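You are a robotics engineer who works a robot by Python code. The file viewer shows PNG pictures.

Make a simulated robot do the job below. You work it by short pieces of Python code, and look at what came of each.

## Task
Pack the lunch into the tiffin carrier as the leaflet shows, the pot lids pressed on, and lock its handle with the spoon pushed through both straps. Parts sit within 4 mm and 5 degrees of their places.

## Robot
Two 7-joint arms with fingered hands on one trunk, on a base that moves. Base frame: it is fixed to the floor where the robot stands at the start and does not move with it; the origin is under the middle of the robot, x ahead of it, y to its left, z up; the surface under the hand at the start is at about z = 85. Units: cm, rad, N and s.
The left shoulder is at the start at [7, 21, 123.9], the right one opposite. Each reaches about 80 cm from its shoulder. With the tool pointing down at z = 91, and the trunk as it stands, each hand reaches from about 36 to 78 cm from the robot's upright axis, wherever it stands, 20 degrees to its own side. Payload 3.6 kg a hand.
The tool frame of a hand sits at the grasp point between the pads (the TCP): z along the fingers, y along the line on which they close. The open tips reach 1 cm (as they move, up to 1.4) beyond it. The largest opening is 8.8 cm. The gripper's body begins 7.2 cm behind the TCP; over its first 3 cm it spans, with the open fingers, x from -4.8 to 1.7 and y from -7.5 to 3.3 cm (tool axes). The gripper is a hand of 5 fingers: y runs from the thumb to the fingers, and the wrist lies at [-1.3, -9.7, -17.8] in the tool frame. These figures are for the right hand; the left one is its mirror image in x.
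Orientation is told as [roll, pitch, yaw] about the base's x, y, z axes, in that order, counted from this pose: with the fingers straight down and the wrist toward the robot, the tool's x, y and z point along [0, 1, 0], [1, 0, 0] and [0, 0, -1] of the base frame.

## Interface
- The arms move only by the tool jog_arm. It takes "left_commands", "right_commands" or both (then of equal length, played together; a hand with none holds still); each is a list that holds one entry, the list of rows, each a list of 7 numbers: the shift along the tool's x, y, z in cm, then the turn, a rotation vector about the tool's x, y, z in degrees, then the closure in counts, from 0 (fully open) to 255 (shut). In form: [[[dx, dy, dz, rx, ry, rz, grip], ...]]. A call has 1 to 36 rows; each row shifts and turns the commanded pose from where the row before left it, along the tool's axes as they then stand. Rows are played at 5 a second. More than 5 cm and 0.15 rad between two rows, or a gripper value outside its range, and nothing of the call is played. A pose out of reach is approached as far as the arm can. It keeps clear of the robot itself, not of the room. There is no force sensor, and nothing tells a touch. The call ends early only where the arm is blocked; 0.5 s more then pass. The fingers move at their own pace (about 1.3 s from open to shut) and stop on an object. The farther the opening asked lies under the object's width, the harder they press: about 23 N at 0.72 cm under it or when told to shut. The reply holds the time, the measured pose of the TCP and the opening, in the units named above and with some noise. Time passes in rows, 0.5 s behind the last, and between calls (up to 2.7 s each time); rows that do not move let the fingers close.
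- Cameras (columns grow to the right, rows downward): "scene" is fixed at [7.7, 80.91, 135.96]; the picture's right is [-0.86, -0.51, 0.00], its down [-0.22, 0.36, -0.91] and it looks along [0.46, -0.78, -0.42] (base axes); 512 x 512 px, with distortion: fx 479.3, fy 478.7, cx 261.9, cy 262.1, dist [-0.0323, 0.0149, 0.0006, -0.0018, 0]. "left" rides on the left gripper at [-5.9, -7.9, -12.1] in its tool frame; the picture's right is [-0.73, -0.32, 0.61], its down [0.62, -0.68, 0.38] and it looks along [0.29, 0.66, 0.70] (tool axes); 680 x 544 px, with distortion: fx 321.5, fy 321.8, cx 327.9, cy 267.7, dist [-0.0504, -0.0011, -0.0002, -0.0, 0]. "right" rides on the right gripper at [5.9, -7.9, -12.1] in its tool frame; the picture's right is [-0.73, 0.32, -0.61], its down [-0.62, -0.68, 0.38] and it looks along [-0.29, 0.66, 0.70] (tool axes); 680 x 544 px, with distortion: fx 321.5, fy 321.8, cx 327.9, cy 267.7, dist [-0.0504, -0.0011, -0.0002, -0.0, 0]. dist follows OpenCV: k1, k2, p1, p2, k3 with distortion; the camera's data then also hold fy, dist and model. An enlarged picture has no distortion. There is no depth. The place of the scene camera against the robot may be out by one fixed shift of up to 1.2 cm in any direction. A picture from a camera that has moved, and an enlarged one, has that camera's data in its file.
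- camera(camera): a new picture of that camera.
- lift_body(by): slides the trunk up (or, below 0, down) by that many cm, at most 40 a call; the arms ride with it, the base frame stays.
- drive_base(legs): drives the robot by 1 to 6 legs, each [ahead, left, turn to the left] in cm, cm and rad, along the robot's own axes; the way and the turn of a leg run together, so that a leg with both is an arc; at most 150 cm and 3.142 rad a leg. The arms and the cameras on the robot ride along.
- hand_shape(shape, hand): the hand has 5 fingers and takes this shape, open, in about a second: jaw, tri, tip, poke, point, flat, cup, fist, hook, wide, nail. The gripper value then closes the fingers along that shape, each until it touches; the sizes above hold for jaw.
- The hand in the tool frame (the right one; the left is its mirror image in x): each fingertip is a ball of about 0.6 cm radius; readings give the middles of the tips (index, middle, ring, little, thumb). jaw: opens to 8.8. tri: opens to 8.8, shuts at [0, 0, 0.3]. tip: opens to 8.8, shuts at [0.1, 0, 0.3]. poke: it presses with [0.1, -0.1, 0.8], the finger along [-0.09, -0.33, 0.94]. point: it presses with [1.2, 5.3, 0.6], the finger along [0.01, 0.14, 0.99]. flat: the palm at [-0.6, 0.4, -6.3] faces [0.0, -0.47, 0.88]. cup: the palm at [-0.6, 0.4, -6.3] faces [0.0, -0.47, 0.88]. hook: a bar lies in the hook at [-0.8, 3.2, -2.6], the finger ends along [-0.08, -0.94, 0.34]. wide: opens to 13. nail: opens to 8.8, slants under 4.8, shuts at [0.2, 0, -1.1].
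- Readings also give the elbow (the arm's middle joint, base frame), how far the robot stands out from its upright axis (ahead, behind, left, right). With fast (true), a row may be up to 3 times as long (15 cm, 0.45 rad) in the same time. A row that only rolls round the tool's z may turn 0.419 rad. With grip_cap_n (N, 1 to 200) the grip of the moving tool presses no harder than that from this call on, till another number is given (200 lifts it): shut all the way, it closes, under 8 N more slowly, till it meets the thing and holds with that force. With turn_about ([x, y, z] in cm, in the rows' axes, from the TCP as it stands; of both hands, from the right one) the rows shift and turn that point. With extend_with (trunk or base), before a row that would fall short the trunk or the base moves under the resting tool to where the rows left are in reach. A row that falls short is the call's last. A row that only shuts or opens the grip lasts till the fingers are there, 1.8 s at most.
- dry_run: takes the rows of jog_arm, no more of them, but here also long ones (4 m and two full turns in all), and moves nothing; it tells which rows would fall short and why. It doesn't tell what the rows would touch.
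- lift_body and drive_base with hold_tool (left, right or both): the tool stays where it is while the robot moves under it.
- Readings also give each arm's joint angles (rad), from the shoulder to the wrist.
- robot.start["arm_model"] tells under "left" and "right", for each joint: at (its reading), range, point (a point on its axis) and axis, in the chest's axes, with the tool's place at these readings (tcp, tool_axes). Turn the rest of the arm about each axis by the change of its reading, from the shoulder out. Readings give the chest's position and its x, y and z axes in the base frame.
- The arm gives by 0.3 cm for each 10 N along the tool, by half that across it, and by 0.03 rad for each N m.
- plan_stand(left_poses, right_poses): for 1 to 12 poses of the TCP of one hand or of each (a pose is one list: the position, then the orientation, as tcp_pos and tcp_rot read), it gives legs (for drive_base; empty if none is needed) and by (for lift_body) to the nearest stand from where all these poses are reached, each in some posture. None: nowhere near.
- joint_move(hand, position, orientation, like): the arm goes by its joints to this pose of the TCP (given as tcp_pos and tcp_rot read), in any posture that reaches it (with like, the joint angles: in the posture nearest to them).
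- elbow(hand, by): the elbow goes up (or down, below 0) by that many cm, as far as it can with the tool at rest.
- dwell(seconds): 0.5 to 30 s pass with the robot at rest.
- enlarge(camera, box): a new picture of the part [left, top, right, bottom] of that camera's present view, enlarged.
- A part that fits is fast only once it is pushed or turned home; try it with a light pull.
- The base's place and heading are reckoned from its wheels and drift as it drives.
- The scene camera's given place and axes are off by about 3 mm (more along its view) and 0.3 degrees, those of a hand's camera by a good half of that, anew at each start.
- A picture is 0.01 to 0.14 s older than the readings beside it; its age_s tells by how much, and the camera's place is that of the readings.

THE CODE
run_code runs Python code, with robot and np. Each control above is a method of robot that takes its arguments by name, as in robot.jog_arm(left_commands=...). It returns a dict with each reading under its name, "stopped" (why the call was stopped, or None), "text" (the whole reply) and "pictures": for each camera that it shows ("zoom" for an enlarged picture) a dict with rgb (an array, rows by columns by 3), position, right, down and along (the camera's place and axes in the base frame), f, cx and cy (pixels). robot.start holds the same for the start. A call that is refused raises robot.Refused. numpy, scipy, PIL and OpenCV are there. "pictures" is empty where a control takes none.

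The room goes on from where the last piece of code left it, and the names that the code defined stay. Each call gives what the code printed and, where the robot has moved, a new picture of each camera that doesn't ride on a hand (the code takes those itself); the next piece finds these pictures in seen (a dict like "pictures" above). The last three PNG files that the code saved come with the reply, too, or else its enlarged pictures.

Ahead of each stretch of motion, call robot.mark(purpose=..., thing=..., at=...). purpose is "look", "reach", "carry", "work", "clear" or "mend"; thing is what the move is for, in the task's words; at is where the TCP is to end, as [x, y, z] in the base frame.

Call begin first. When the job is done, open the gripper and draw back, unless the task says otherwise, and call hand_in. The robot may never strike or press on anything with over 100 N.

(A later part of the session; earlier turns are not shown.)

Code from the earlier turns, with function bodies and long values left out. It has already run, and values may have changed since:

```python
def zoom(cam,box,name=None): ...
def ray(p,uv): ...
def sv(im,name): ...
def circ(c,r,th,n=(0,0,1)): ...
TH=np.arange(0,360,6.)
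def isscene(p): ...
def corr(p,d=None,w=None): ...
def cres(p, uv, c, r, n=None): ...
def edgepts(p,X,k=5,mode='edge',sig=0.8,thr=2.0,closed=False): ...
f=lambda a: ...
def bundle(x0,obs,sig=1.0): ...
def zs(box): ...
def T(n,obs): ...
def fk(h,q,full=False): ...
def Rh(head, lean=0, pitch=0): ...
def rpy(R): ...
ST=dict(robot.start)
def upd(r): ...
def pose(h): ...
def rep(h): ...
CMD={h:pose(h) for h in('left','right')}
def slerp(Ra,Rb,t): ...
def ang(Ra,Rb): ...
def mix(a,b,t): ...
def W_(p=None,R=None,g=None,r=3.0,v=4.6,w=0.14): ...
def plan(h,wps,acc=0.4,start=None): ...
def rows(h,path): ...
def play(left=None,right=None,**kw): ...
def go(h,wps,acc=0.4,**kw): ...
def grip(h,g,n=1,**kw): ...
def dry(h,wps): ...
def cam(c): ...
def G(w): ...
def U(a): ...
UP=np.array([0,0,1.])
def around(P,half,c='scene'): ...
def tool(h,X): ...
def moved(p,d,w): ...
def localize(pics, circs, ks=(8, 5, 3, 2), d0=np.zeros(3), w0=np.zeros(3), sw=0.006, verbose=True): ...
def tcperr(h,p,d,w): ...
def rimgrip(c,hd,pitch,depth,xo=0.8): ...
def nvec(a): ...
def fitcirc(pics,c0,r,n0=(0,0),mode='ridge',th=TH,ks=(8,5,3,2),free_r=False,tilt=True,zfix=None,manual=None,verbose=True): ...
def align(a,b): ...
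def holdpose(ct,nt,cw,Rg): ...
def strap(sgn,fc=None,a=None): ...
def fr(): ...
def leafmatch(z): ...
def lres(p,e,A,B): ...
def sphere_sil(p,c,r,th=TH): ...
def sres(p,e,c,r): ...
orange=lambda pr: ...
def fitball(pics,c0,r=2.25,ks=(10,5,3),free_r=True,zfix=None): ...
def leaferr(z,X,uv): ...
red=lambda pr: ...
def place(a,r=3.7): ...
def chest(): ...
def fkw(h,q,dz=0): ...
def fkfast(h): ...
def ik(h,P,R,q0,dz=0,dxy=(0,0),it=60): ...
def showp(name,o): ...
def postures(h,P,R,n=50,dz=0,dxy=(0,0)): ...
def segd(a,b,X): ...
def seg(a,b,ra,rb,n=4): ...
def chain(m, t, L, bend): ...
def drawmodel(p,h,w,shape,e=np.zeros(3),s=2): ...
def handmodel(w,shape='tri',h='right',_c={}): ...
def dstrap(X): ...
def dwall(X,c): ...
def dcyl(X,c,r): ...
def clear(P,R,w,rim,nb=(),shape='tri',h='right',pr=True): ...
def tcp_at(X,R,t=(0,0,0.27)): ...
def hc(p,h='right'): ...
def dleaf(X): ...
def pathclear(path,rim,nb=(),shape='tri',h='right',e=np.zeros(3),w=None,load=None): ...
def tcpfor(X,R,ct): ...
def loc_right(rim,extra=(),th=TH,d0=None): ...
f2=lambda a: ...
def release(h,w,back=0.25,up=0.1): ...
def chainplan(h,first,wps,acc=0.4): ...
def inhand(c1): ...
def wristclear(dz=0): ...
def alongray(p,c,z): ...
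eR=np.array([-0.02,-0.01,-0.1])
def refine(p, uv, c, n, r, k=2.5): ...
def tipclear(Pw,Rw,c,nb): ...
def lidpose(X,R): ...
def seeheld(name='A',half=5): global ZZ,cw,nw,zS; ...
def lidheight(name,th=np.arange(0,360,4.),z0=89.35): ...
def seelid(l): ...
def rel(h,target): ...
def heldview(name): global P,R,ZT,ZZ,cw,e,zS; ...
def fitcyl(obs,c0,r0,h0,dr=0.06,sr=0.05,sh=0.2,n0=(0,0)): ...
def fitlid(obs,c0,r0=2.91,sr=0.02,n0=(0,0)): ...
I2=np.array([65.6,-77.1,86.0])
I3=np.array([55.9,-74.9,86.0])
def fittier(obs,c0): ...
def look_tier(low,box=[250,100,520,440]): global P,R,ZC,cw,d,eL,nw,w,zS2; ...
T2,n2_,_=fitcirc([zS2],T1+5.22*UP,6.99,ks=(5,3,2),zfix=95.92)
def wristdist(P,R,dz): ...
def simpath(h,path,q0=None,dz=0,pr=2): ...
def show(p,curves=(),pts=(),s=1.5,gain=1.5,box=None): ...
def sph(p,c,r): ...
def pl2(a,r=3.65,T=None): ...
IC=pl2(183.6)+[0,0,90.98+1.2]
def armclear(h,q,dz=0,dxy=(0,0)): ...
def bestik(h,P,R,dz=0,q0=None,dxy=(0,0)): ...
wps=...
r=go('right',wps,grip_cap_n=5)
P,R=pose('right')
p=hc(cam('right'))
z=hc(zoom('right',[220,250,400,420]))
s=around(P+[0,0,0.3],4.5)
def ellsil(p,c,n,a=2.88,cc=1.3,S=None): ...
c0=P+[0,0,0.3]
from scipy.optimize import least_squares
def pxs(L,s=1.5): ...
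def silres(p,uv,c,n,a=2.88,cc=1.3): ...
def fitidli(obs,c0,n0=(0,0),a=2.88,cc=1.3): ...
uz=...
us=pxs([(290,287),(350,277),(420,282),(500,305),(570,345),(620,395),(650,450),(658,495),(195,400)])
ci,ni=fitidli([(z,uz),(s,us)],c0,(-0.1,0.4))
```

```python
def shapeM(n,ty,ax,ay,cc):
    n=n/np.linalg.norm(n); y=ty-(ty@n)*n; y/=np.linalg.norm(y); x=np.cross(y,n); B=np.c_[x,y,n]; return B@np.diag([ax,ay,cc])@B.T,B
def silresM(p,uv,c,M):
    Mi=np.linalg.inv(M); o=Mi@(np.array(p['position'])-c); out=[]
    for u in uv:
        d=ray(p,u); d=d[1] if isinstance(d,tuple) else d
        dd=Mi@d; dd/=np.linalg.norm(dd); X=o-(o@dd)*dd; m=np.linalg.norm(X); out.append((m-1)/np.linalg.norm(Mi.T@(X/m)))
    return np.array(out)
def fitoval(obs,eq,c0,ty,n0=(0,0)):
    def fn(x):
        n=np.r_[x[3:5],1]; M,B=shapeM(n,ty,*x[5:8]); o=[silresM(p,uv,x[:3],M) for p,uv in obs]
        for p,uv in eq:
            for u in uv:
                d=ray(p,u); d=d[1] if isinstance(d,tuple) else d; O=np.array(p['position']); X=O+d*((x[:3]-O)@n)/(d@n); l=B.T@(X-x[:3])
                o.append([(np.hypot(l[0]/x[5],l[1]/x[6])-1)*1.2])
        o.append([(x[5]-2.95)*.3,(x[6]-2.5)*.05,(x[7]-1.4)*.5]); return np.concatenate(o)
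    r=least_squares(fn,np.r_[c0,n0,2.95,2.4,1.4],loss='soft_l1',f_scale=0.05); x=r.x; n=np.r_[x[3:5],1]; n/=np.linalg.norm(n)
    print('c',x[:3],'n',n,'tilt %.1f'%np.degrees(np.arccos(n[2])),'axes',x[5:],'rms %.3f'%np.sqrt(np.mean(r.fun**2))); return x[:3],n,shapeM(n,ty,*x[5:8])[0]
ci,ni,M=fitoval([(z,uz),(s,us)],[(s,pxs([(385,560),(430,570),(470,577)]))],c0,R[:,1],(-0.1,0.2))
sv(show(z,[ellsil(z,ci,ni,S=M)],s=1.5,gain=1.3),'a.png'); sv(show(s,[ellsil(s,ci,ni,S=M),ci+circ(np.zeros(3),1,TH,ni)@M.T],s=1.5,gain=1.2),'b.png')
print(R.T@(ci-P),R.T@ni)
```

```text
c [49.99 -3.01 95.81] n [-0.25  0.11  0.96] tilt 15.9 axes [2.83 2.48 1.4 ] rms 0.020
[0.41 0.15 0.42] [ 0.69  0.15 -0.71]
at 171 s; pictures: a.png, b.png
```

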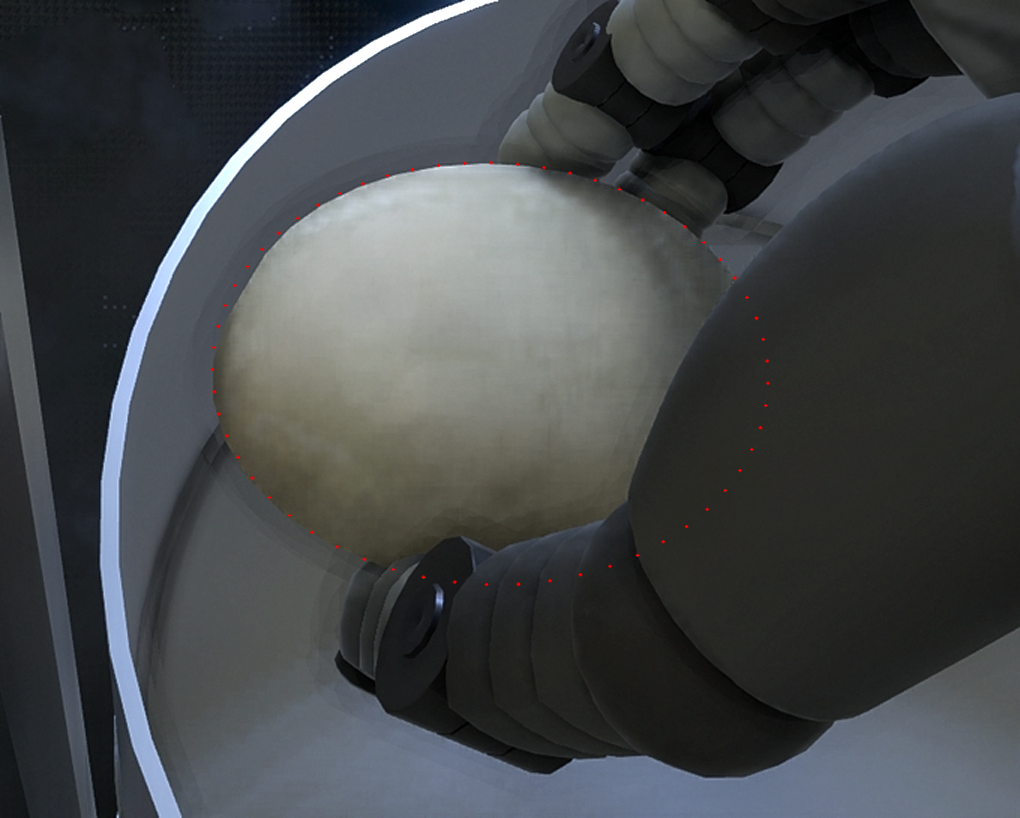

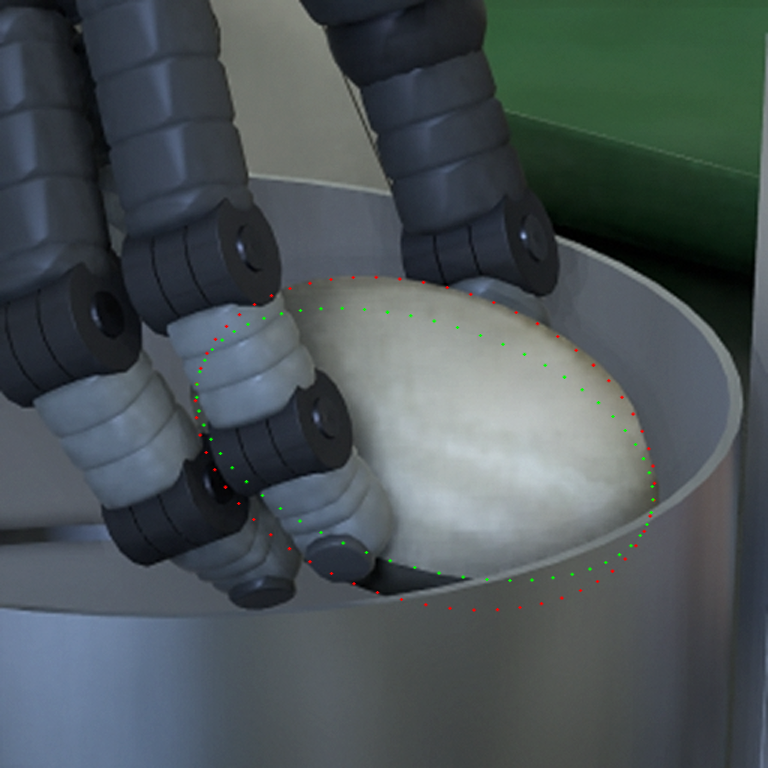

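```python
Rc2=Rh(91,-32,3)
tg=np.array([P[0]-0.12,P[1]-0.02,92.55])
print(clear(tg+eR,Rc2,6.0,T2))
r=go('right',[W_(rel('right',tg),Rc2,v=1.2)])
rep('right')
z=hc(zoom('right',[220,250,400,420])); sv(show(z,[circ(IC,2.88,TH),circ(T2,7.0,TH)],s=1.5,gain=1.5),'a.png')
```

```text
{'strap': (1.76, 'thumb'), 'wall': (0.84, 'thumb'), 'nb': (9, '')}
right 4 rows; meas [50.44 -3.2  92.5 ] err [ 0.   -0.14  0.04] rot err [-0.14  0.17  0.04] w 3.83 t 172.7
right pos [50.44 -3.2  92.5 ] rpy [32.2  -2.41 89.44] w 3.83 q [ 1.64  0.42 -1.59  1.44  2.44 -1.26 -0.49] elb [ 42.78 -37.07 105.94] t 172.7
at 173 s; pictures: scene, a.png
```

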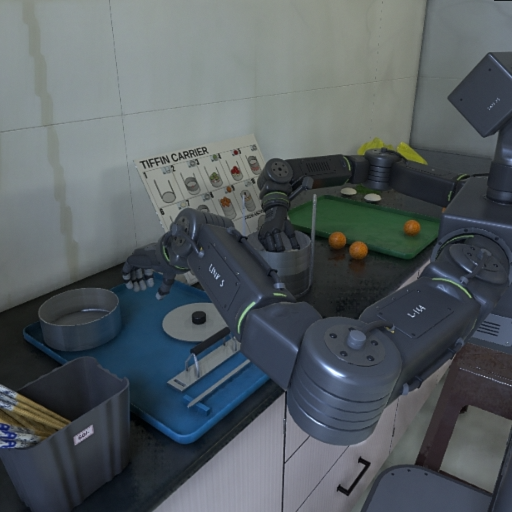

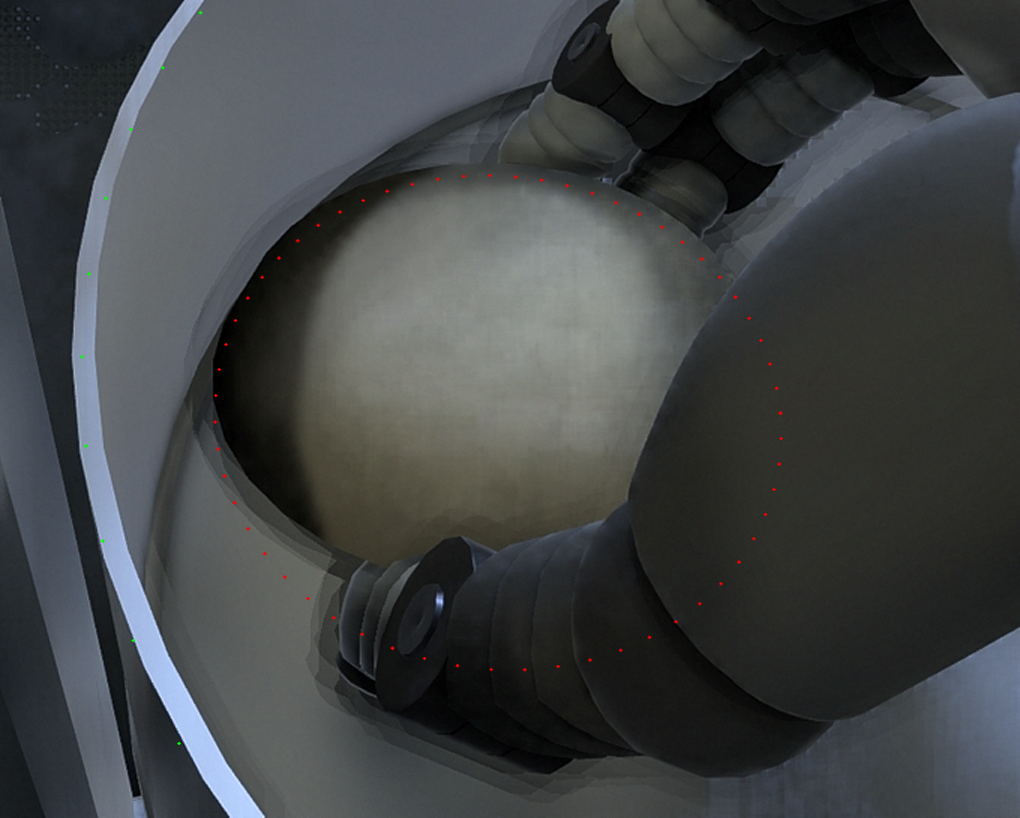

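```python
robot.mark(purpose='clear',thing='first idli',at=[52.3,-4.5,99.0])
Pc,Rcc=CMD['right']
first=[(Pc-[0,0,0.1],Rcc,G(5.0)),(Pc-[0,0,0.1],Rcc,G(6.1)),(Pc,Rcc,G(6.1)),(Pc+[0,0,0.1],Rcc,G(6.1))]
path=chainplan('right',first,[W_(Pc+[0.3,0,3.2],v=1.8),W_([52.3,-4.5,99.2],Rh(90,-27,3),v=3)])
pathclear(path,T2,e=eR)
r=play(right=path)
rep('right')
p,e=loc_right(T2); print(e)
sv(show(p,[circ(IC,2.88,TH),circ(T2,7.0,TH)],s=1.5,gain=1.5),'a.png')
s=around(T2,9); sv(show(s,[circ(IC,2.88,TH),circ(T2,7.0,TH)],s=1.5,gain=1.5),'b.png')
```

```text
[50.44 -3.06 92.36] strap (2.1, 'thumb') wall (0.97, 'palm') nb (9, '') leaf 12.0
[50.44 -3.06 92.36] strap (1.8, 'thumb') wall (0.93, 'thumb') nb (9, '') leaf 12.0
[50.44 -3.06 92.46] strap (1.8, 'thumb') wall (0.93, 'thumb') nb (9, '') leaf 12.0
[50.44 -3.06 92.56] strap (1.8, 'thumb') wall (0.93, 'thumb') nb (9, '') leaf 12.1
[50.52 -3.06 93.45] strap (1.88, 'thumb') wall (0.97, 'thumb') nb (9, '') leaf 12.5
[50.71 -3.11 94.97] strap (2.03, 'thumb') wall (1.01, 'thumb') nb (9, '') leaf 13.1
[51.18 -3.47 96.63] strap (2.35, 'thumb') wall (1.26, 'thumb') nb (9, '') leaf 14.0
[51.98 -4.21 98.47] strap (3.04, 'thumb') wall (1.98, 'thumb') nb (9, '') leaf 15.0
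[52.3 -4.5 99.2] strap (3.3, 'palm') wall (2.5, 'thumb') nb (9, '') leaf 15.4
right 9 rows; meas [52.24 -4.44 99.28] err [-0.06  0.06  0.08] rot err [ 0.25  0.12 -0.11] w 6.31 t 176.0
right pos [52.24 -4.44 99.28] rpy [27.16 -2.92 88.52] w 6.31 q [ 1.75  0.44 -1.54  1.39  2.45 -1.33 -0.47] elb [ 42.18 -37.45 109.73] t 176.0
cam shift [ 0.12 -0.11 -0.3 ] turn deg [ 0.16  0.15 -0.  ] n 52 med 0.19370148059871592
tcp err [ 0.09 -0.07 -0.28]
[ 0.09 -0.07 -0.28]
at 176 s; pictures: scene, a.png, b.png
```

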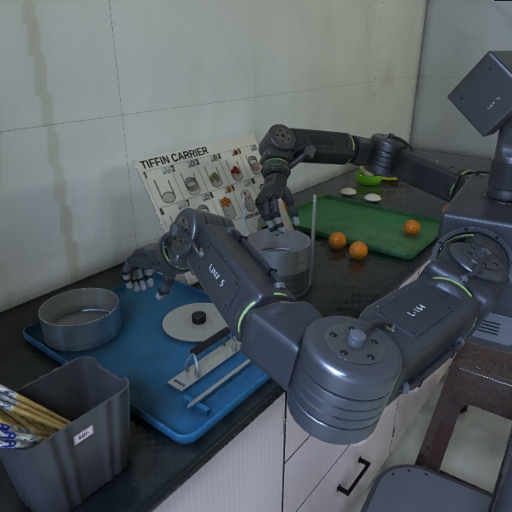

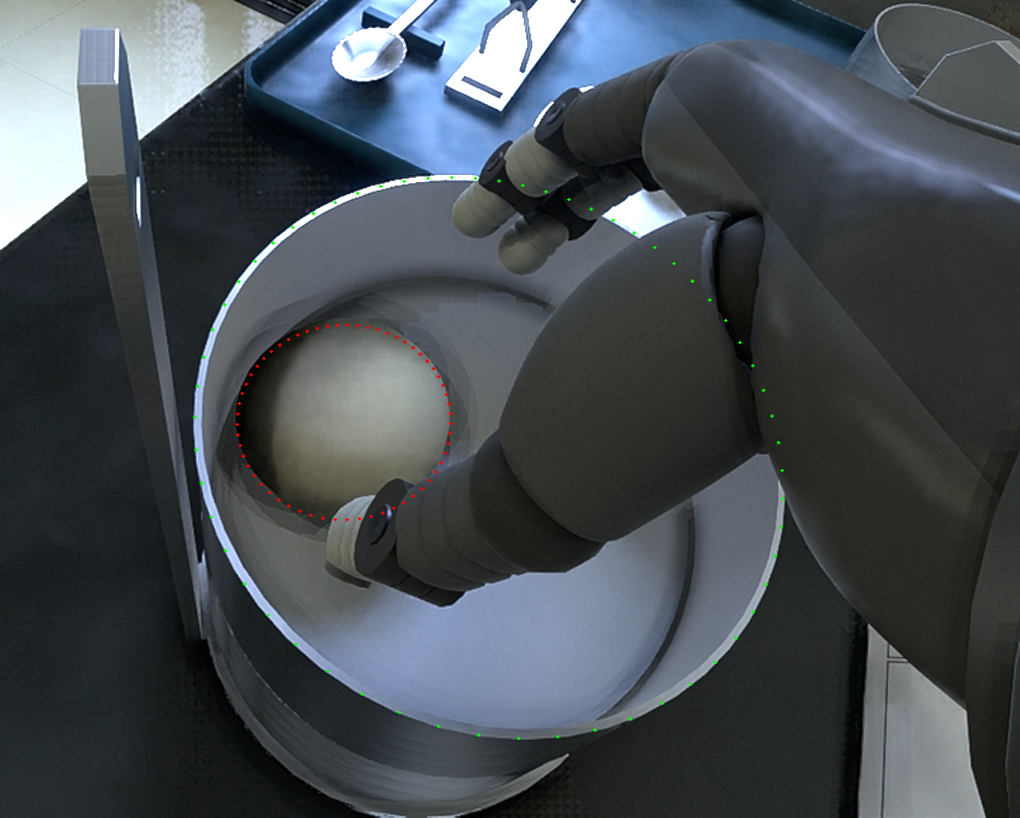

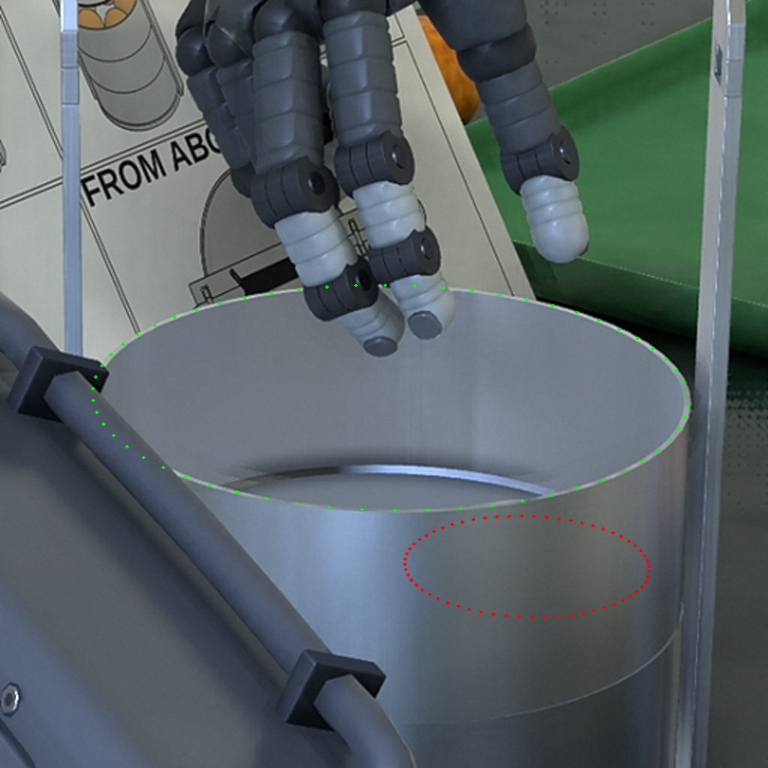

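```python
for hd,ln,pt in [(-3,33,3),(-3,30,3),(-10,30,3),(-15,28,3),(-20,26,5),(5,33,3),(-10,28,8),(-20,24,8),(-30,22,10)]:
    Rr=Rh(hd,ln,pt); Pp=tcp_at(I2+[0,0.2,0.1],Rr); b=bestik('right',Pp,Rr,q0=np.array([1.42,0.82,-1.33,0.58,0.85,-0.87,0.3]))
    print(hd,ln,pt,'%.1f'%wristdist(Pp,Rr,0),None if b is None else (b[0],round(b[1],2)))
s=around(I2,8); sv(show(s,[circ(I2,2.88,TH),circ(I3,2.88,TH)],s=1.5,gain=1.5),'b.png')
```

```text
-3 33 3 59.0 (array([ 1.39,  1.05, -1.27,  0.58,  1.24, -0.71, -0.57]), np.float64(0.55))
-3 30 3 59.5 (array([ 1.4 ,  1.01, -1.23,  0.47,  1.31, -0.74, -0.67]), np.float64(0.44))
-10 30 3 59.4 (array([ 1.42,  0.99, -1.26,  0.49,  1.16, -0.76, -0.44]), np.float64(0.45))
-15 28 3 59.8 (array([ 1.44,  0.93, -1.26,  0.39,  1.12, -0.78, -0.38]), np.float64(0.36))
-20 26 5 59.7 (array([ 1.43,  0.95, -1.26,  0.43,  1.08, -0.78, -0.24]), np.float64(0.39))
5 33 3 59.2 (array([ 1.37,  1.06, -1.22,  0.53,  1.44, -0.71, -0.87]), np.float64(0.5))
-10 28 8 58.8 (array([ 1.37,  1.07, -1.25,  0.61,  1.25, -0.68, -0.44]), np.float64(0.57))
-20 24 8 59.2 (array([ 1.4 ,  1.02, -1.25,  0.54,  1.11, -0.74, -0.2 ]), np.float64(0.5))
-30 22 10 59.1 (array([ 1.4 ,  1.  , -1.29,  0.56,  0.96, -0.78,  0.09]), np.float64(0.52))
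at 176 s; pictures: b.png
```

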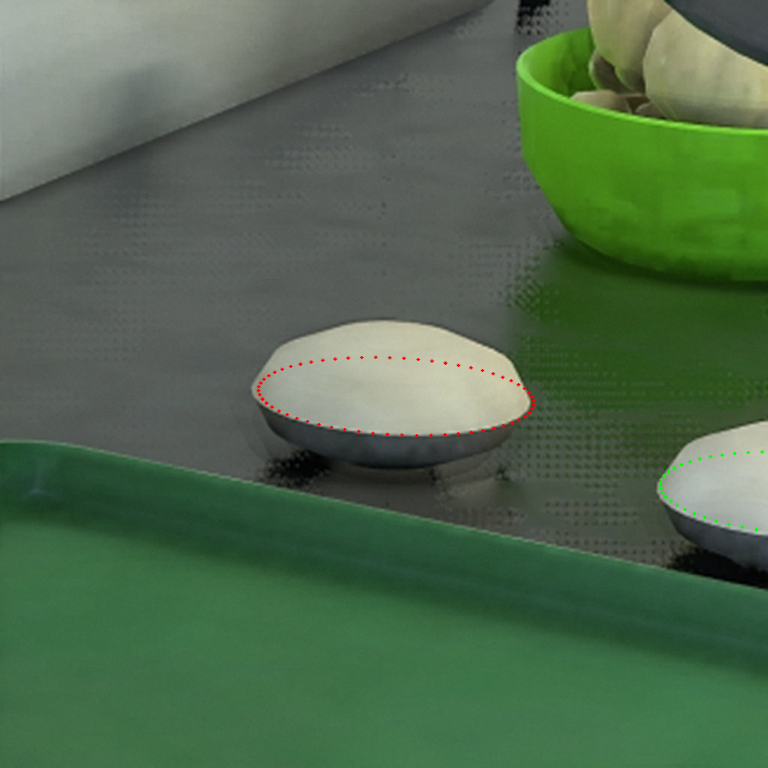

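```python
IB=pl2(63.6)+[0,0,92.18]; IA=pl2(-56.4)+[0,0,92.18]
Rp=Rh(-14,28,6); Pg=tcp_at(I2+[0.05,0.2,0.15],Rp)
Rb=Rh(152,28,6); print(clear(tcp_at(IB+[0,0,.2],Rb),Rb,6.1,T2),wristdist(Pg,Rp,0))
wps=[W_([55.3,-13,99.7],Rh(86,-20,3)),W_([59,-24,99.5],Rh(62,-10,3)),W_([64,-56,98],Rh(2,22,6),G(7.3)),W_(Pg+[0,0.6,4.5],Rp)]
path=plan('right',wps); print(len(path)); simpath('right',path,pr=3); pathclear(path,T2,e=eR)
d=dry('right',wps+[W_(Pg,Rp)])
if 'every row is in reach' in d['text']:
    robot.mark(purpose='reach',thing='second idli',at=list(np.round(Pg,1)))
    r=go('right',wps); rep('right')
    p=hc(cam('right')); e2=np.array([0,0.2,0.3])
    sv(show(p,[circ(I2+e2,2.88,TH)],s=1.5,gain=1.5),'a.png')
    s=around(I2+[0,0,2],8); P,R=pose('right')
    sv(show(s,[circ(I2,2.88,TH)]+[sph(s,P+R@np.array(t)-e2,0.6) for t in ST['right_fingertips']],s=1.5,gain=1.5),'b.png')
```

```text
{'strap': (1.57, 'thumb'), 'wall': (0.74, 'middle'), 'nb': (9, '')} 59.17130139177548
21
[52.67 -5.54 99.26] err 0.00 q [ 1.76  0.46 -1.54  1.38  2.44 -1.35 -0.49] elbow [ 41.78 -37.52 109.63]
[ 56.31 -16.02  99.65] err 0.00 q [ 1.8   0.73 -1.55  1.46  2.34 -1.34 -0.54] elbow [ 37.69 -44.72 109.95]
[ 59.33 -26.14  99.4 ] err 0.00 q [ 1.88  0.99 -1.61  1.58  2.13 -1.2  -0.4 ] elbow [ 31.91 -50.54 109.97]
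[ 61.07 -37.23  98.88] err 0.00 q [ 1.97  1.17 -1.7   1.64  1.81 -1.15 -0.21] elbow [ 27.06 -53.64 109.63]
[ 62.8  -48.32  98.36] err 0.00 q [ 2.01  1.28 -1.77  1.61  1.46 -1.11 -0.02] elbow [ 24.31 -55.   108.78]
[ 64.35 -60.23  96.51] err 0.00 q [ 1.97  1.29 -1.83  1.42  1.19 -1.01  0.09] elbow [ 24.09 -55.2  107.97]
[ 65.36 -72.58  92.15] err 0.00 q [ 1.82  1.16 -1.87  0.91  1.29 -0.8  -0.1 ] elbow [ 28.06 -53.51 107.08]
[ 65.65 -76.17  90.89] err 0.01 q [ 1.72  1.05 -1.84  0.62  1.42 -0.73 -0.26] elbow [ 31.06 -51.75 106.22]
[52.67 -5.54 99.26] strap (3.9, 'thumb') wall (2.28, 'thumb') nb (9, '') leaf 15.4
[53.6  -8.19 99.42] strap (5.35, 'index') wall (2.97, 'thumb') nb (9, '') leaf 15.2
[ 55.02 -12.21  99.63] strap (5.93, 'index') wall (2.73, 'middle') nb (9, '') leaf 14.4
22 x 1 every row is in reach
right fingertips at the last pose, as now bent (base frame): [[69.3, -77.0, 86.1], [69.0, -78.2, 86.7], [64.7, -76.2, 91.4], [64.4, -76.7, 92.3], [62.0, -76.2, 85.7]]
right 21 rows; meas [ 65.46 -76.28  90.64] err [-0.19 -0.11 -0.25] rot err [-0.1   0.1   0.11] w 7.39 t 181.4
right pos [ 65.46 -76.28  90.64] rpy [-28.25  -5.21 -11.06] w 7.39 q [ 1.75  1.09 -1.85  0.69  1.37 -0.74 -0.21] elb [ 30.26 -52.77 106.02] t 181.4
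at 181 s; pictures: scene, a.png, b.png
```

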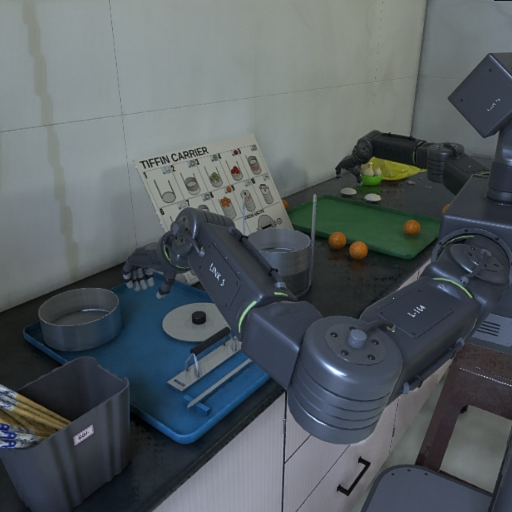

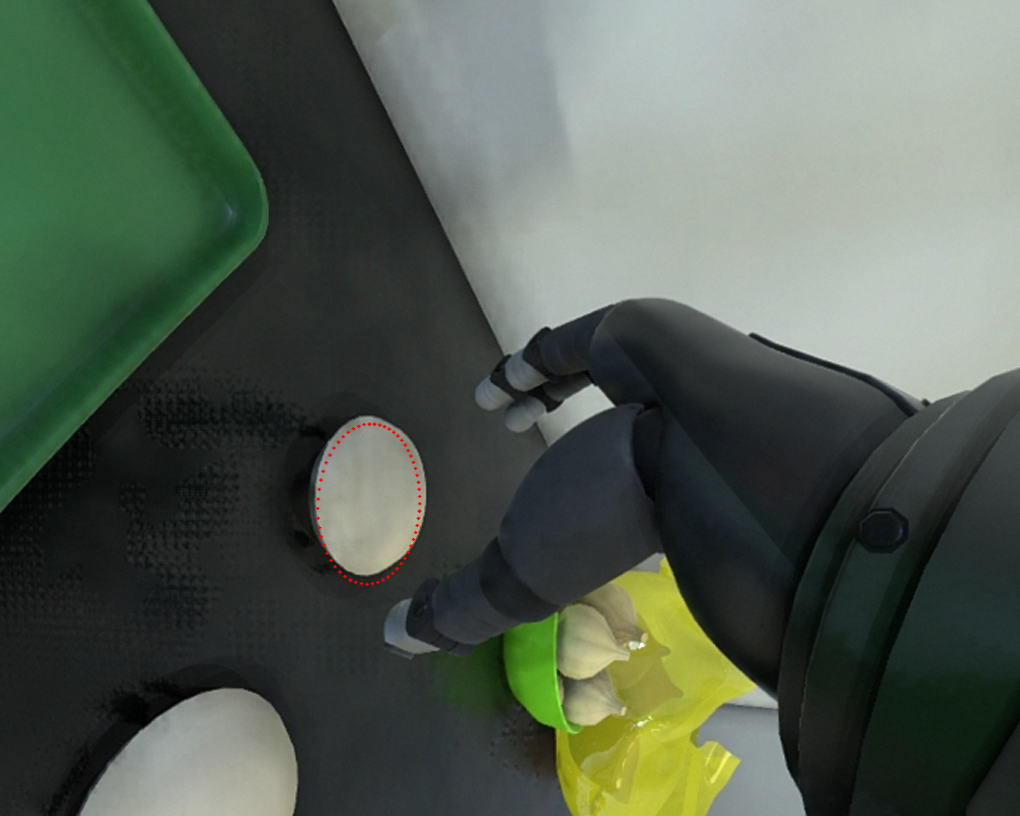

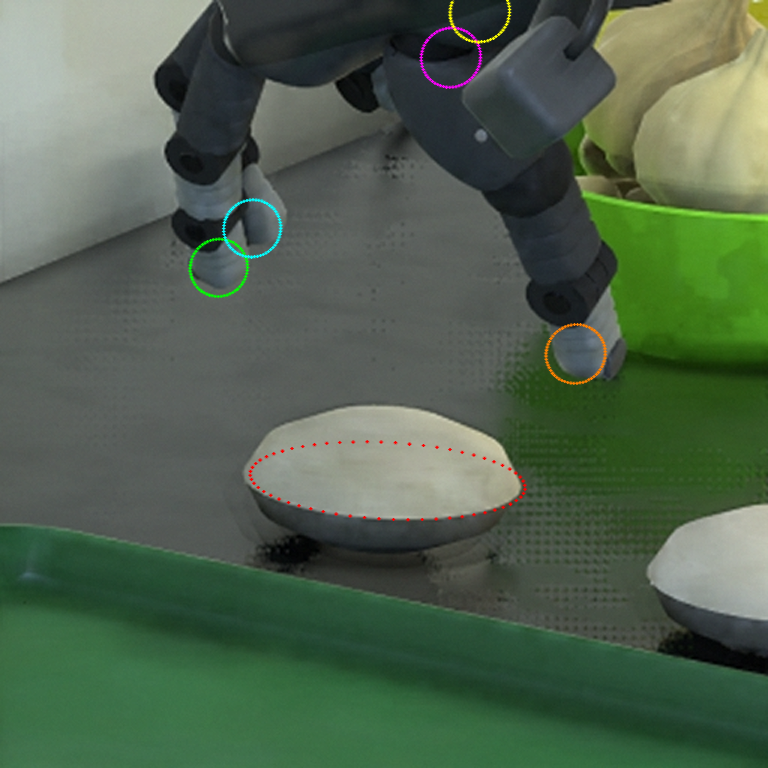

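```python
Rp=Rh(-12,29.5,3.5); Pg=tcp_at(I2+[0.3,0.15,0.0],Rp); print(Pg,wristdist(Pg,Rp,0))
wps=[W_(rel('right',Pg),Rp,v=1.3)]
d=dry('right',wps)
if 'every row is in reach' in d['text']:
    r=go('right',wps); print(r.get('stopped'))
    r=grip('right',G(4.0),grip_cap_n=4)
    rep('right'); print(ST['right_fingertips'])
    z=hc(zoom('right',[220,250,400,420])); s=around(I2+[0,0,1],6)
    sv(show(z,[],s=1.5,gain=1.5),'a.png'); sv(show(s,[circ(I2,2.88,TH)],s=1.5,gain=1.6),'b.png')
```

```text
[ 65.91 -76.82  86.23] 59.52232178874377
4 x 1 every row is in reach
right fingertips at the last pose, as now bent (base frame): [[70.3, -77.1, 85.9], [70.1, -78.2, 86.7], [65.3, -76.1, 91.5], [65.1, -76.6, 92.4], [61.9, -76.1, 85.9]]
right 4 rows; meas [ 66.09 -76.71  86.4 ] err [-0.01 -0.   -0.08] rot err [ 0.13 -0.13 -0.09] w 7.39 t 182.7
None
right 1 rows; meas [ 66.12 -76.7   86.4 ] err [ 0.02  0.01 -0.08] rot err [ 0.13 -0.13 -0.09] w 5.09 t 184.1
right pos [ 66.12 -76.7   86.4 ] rpy [-29.39  -3.15 -10.37] w 5.09 q [ 1.61  1.   -1.8   0.53  1.45 -0.68 -0.31] elb [ 32.41 -51.4  104.05] t 184.1
[[0.75, 3.04, 0.4], [-0.7, 2.89, 0.37], [-2.0, -0.58, -5.02], [-3.0, -0.76, -5.45], [0.11, -3.21, 0.27]]
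at 184 s; pictures: scene, a.png, b.png
```

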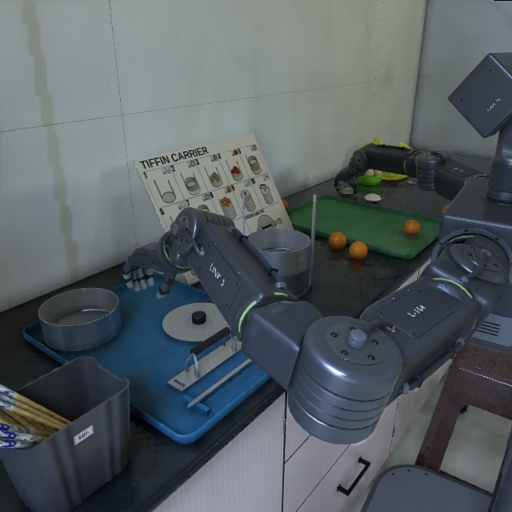

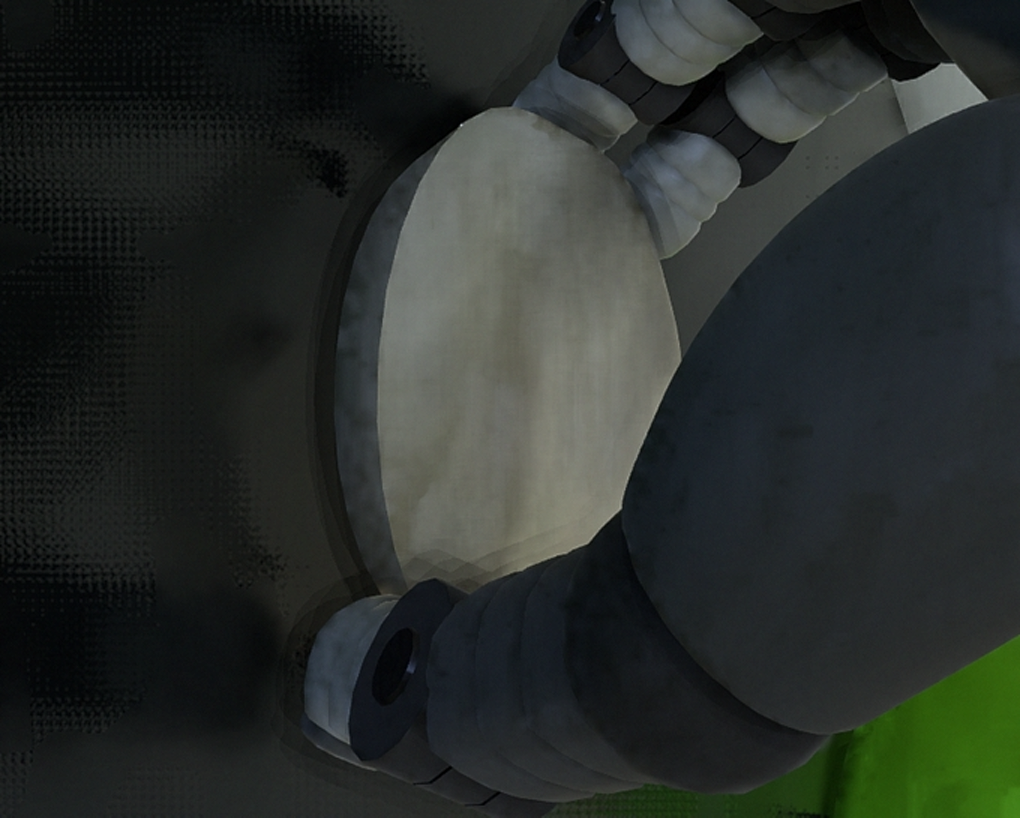

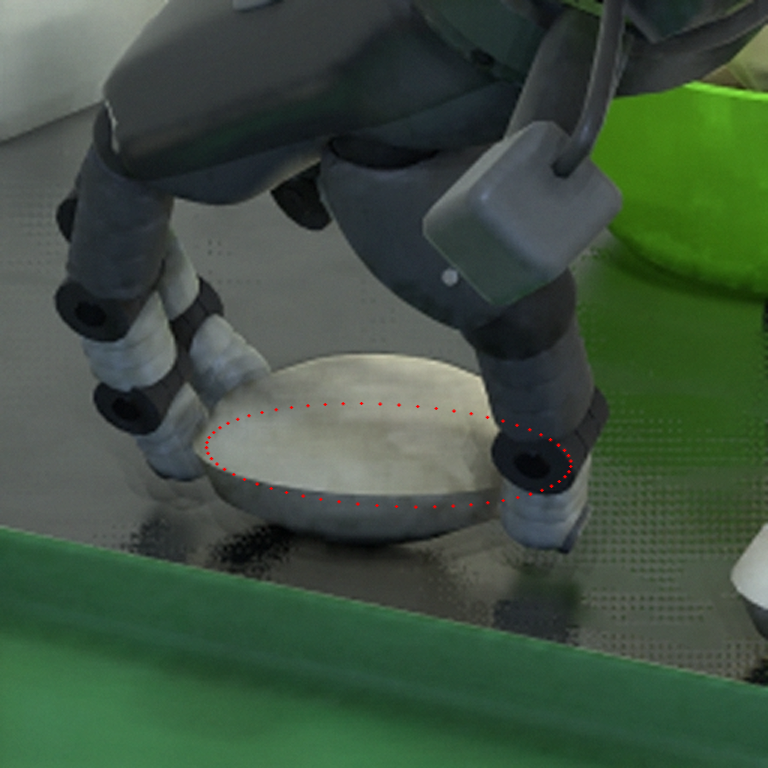

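```python
P0=CMD['right'][0].copy()
Rb=Rh(150,29.5,3.5); Pb=tcp_at(IB+[0,0,0.15],Rb,(0,0,0.2)); print(Pb,clear(Pb,Rb,6.2,T2,nb=[(IC+[0,0,1.2],2.88)]))
wps=[W_(P0+[-0.3,1,4.5],v=2),W_([63,-56,98],Rh(25,29.5,3.5)),W_([59.5,-26,100],Rh(120,29.5,3.5)),W_([58.6,-12,100],Rh(146,29.5,3.5)),W_([55.3,-2.5,99.5],Rb),W_(Pb+[-0.1,-0.4,3.5],Rb,v=2.5)]
path=plan('right',wps); print(len(path)); simpath('right',path,pr=2); pathclear(path,T2,w=5.1,e=eR,load=(np.array([0,0,.2]),2.9))
d=dry('right',wps)
```

```text
[55.18  0.36 92.5 ] {'strap': (1.7, 'thumb'), 'wall': (0.51, 'middle'), 'nb': (0.65, 'index')}
28
[ 66.03 -76.47  87.57] err 0.00 q [ 1.63  0.99 -1.8   0.51  1.46 -0.7  -0.33] elbow [ 32.7  -50.83 104.43]
[ 65.69 -74.82  91.07] err 0.00 q [ 1.76  1.08 -1.84  0.72  1.35 -0.78 -0.23] elbow [ 30.3  -52.45 106.37]
[ 64.66 -67.66  93.85] err 0.00 q [ 1.9   1.27 -1.85  1.18  1.28 -0.86 -0.22] elbow [ 24.91 -55.16 107.09]
[ 63.47 -59.33  96.81] err 0.00 q [ 1.98  1.36 -1.8   1.48  1.36 -0.94 -0.34] elbow [ 22.14 -56.12 107.06]
[ 62.65 -53.04  98.2 ] err 0.00 q [ 2.01  1.39 -1.77  1.61  1.53 -0.96 -0.55] elbow [ 21.34 -56.34 107.01]
[ 62.08 -48.1   98.53] err 0.00 q [ 2.    1.39 -1.75  1.65  1.74 -0.96 -0.81] elbow [ 21.51 -56.29 107.07]
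[ 61.5  -43.16  98.86] err 0.00 q [ 1.97  1.35 -1.72  1.66  1.96 -1.   -1.08] elbow [ 22.6  -55.94 107.4 ]
[ 60.93 -38.22  99.19] err 0.00 q [ 1.94  1.28 -1.69  1.64  2.14 -1.07 -1.31] elbow [ 24.57 -55.19 107.92]
[ 60.35 -33.29  99.51] err 0.00 q [ 1.9   1.18 -1.66  1.59  2.29 -1.16 -1.52] elbow [ 27.31 -53.89 108.49]
[ 59.77 -28.35  99.84] err 0.00 q [ 1.87  1.05 -1.62  1.53  2.4  -1.28 -1.7 ] elbow [ 30.64 -51.83 109.04]
[ 59.22 -21.59 100.  ] err 0.00 q [ 1.83  0.87 -1.6   1.45  2.48 -1.37 -1.84] elbow [ 34.88 -48.21 109.61]
[ 58.59 -13.09  99.99] err 0.22 q [ 1.89  0.62 -1.71  1.33  2.62 -1.41 -2.01] elbow [ 39.09 -42.02 111.93]
[56.06 -4.7  99.62] err 0.00 q [ 1.88  0.45 -1.7   1.35  2.64 -1.33 -1.97] elbow [ 41.2  -37.42 112.43]
[55.14 -0.65 96.88] err 0.00 q [ 1.84  0.37 -1.71  1.37  2.62 -1.24 -1.97] elbow [ 42.27 -35.05 111.46]
[55.08 -0.04 96.  ] err 0.00 q [ 1.83  0.36 -1.72  1.37  2.61 -1.22 -1.97] elbow [ 42.48 -34.66 111.08]
[56.06 -4.7  99.62] strap (3.63, 'index') wall (2.68, 'thumb') nb (9, '') leaf 14.4 load: strap 3.5 wall 3.6
[55.32 -2.13 98.7 ] strap (3.22, 'little') wall (2.67, 'thumb') nb (9, '') leaf 14.8 load: strap 2.5 wall 3.3
[55.14 -0.65 96.88] strap (2.56, 'little') wall (1.93, 'thumb') nb (9, '') leaf 14.2 load: strap 1.8 wall 1.5
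[55.08 -0.04 96.  ] strap (2.27, 'thumb') wall (1.32, 'middle') nb (9, '') leaf 13.9 load: strap 1.5 wall 0.8
28 x 1 every row is in reach
right fingertips at the last pose, as now bent (base frame): [[52.1, 0.9, 95.5], [52.8, 2.0, 96.3], [55.5, -1.1, 101.4], [55.9, -0.7, 102.3], [57.9, -1.5, 95.6]]
at 184 s; pictures: scene
```

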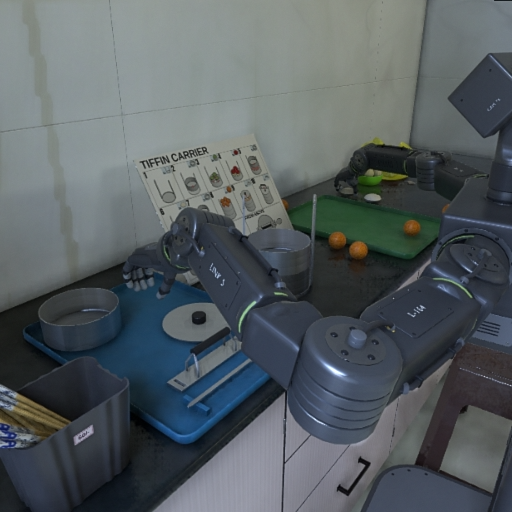

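```python
robot.mark(purpose='carry',thing='second idli',at=list(np.round(Pb,1)))
r=go('right',wps,grip_cap_n=4); print(r.get('stopped'))
rep('right'); print(ST['right_fingertips']); P,R=pose('right')
z=hc(zoom('right',[220,250,400,420])); s=around(P+[0,0,0.3],5)
c0=P+R@[0,0,0.2]
p=hc(cam('right')); sv(show(p,[circ(T2,7.0,TH),circ(IC,2.88,TH)],s=1.5,gain=1.5),'c.png')
sv(show(z,[ellsil(z,c0,UP),circ(c0,2.88,TH)],s=1.5,gain=1.3),'a.png'); sv(show(s,[ellsil(s,c0,UP),circ(c0,2.88,TH)],s=1.5,gain=1.4),'b.png')
```

```text
right 28 rows; meas [55.04 -0.07 96.06] err [-0.04 -0.03  0.06] rot err [0.05 0.29 0.11] w 4.25 t 190.9
None
right pos [55.04 -0.07 96.06] rpy [-29.45  -3.32 151.83] w 4.25 q [ 1.83  0.36 -1.72  1.39  2.61 -1.2  -1.96] elb [ 42.27 -35.16 111.41] t 190.9
[[0.63, 2.66, 0.32], [-0.71, 2.65, 0.37], [-2.13, -0.46, -5.24], [-3.14, -0.58, -5.67], [0.13, -2.8, 0.19]]
at 191 s; pictures: scene, c.png, a.png, b.png
```

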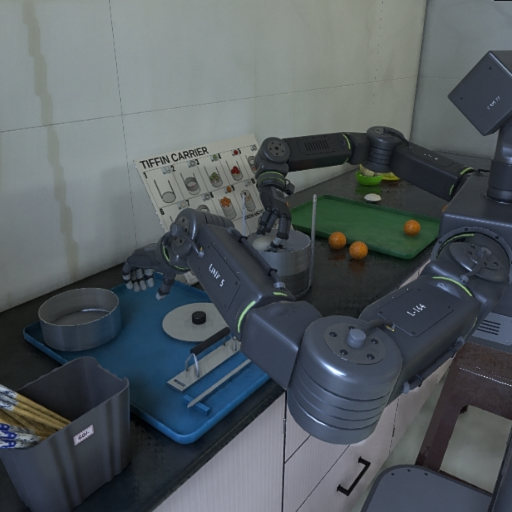

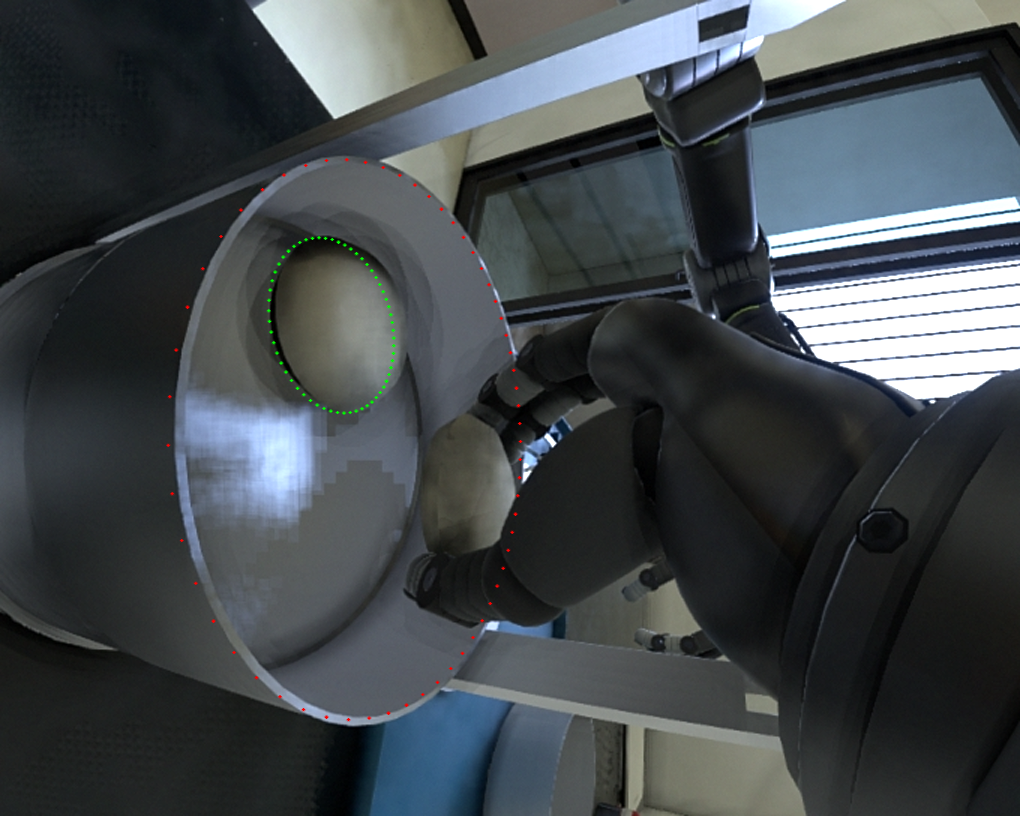

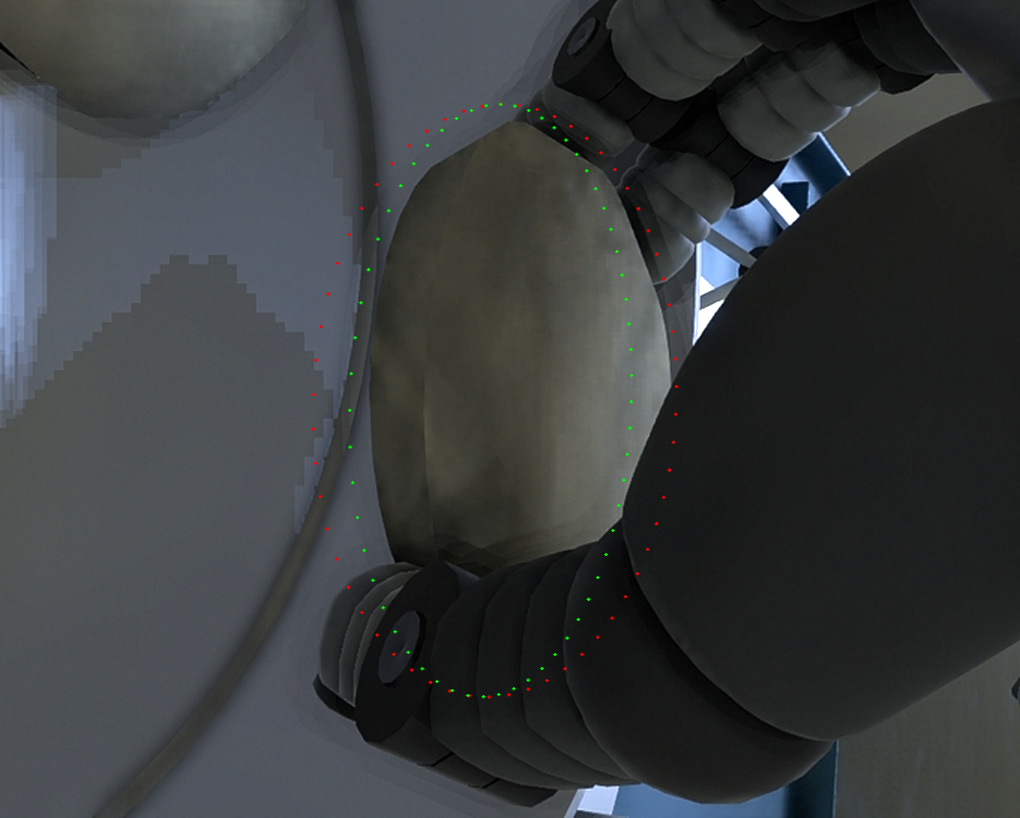

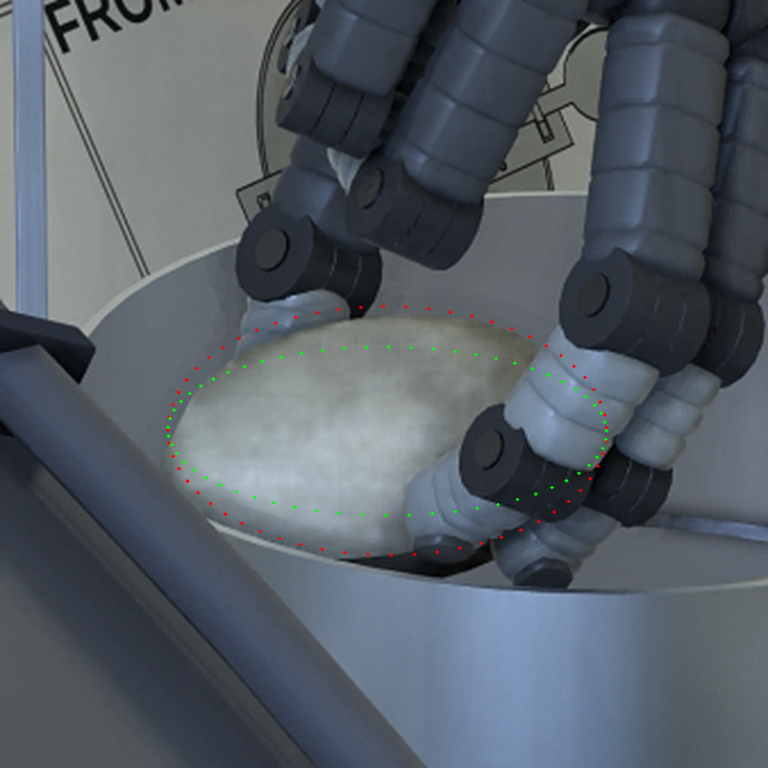

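```python
p,e=loc_right(T2)
z2=moved(z,e,np.zeros(3)) if False else z
uz=pxs([(370,380),(378,290),(398,220),(430,170),(470,145),(515,122),(560,145),(610,175),(640,230),(665,310),(672,370),(375,480),(390,550)])
us=pxs([(168,470),(175,430),(200,390),(250,350),(320,325),(400,317),(470,325),(525,345)])
ci,ni,M=fitoval([(z,uz),(s,us)],[(s,pxs([(260,545),(340,560),(410,555)])),(z,pxs([(440,230),(428,320),(425,420),(432,520)]))],c0,R[:,1],(0.1,0.2))
sv(show(z,[ellsil(z,ci,ni,S=M),ci+circ(np.zeros(3),1,TH,ni)@M.T],s=1.5,gain=1.3),'a.png'); sv(show(s,[ellsil(s,ci,ni,S=M),ci+circ(np.zeros(3),1,TH,ni)@M.T],s=1.5,gain=1.2),'b.png')
print(R.T@(ci-P),R.T@ni,IB)
```

```text
cam shift [ 0.02  0.01 -0.27] turn deg [ 0.16  0.4  -0.  ] n 57 med 0.44511958161155263
tcp err [-0.03  0.03 -0.22]
c [54.94  0.53 95.77] n [-0.02  0.14  0.99] tilt 8.4 axes [2.78 2.61 1.36] rms 0.031
[-0.27  0.35  0.5 ] [-0.58  0.15 -0.8 ] [55.22  0.45 92.18]
at 191 s; pictures: a.png, b.png
```

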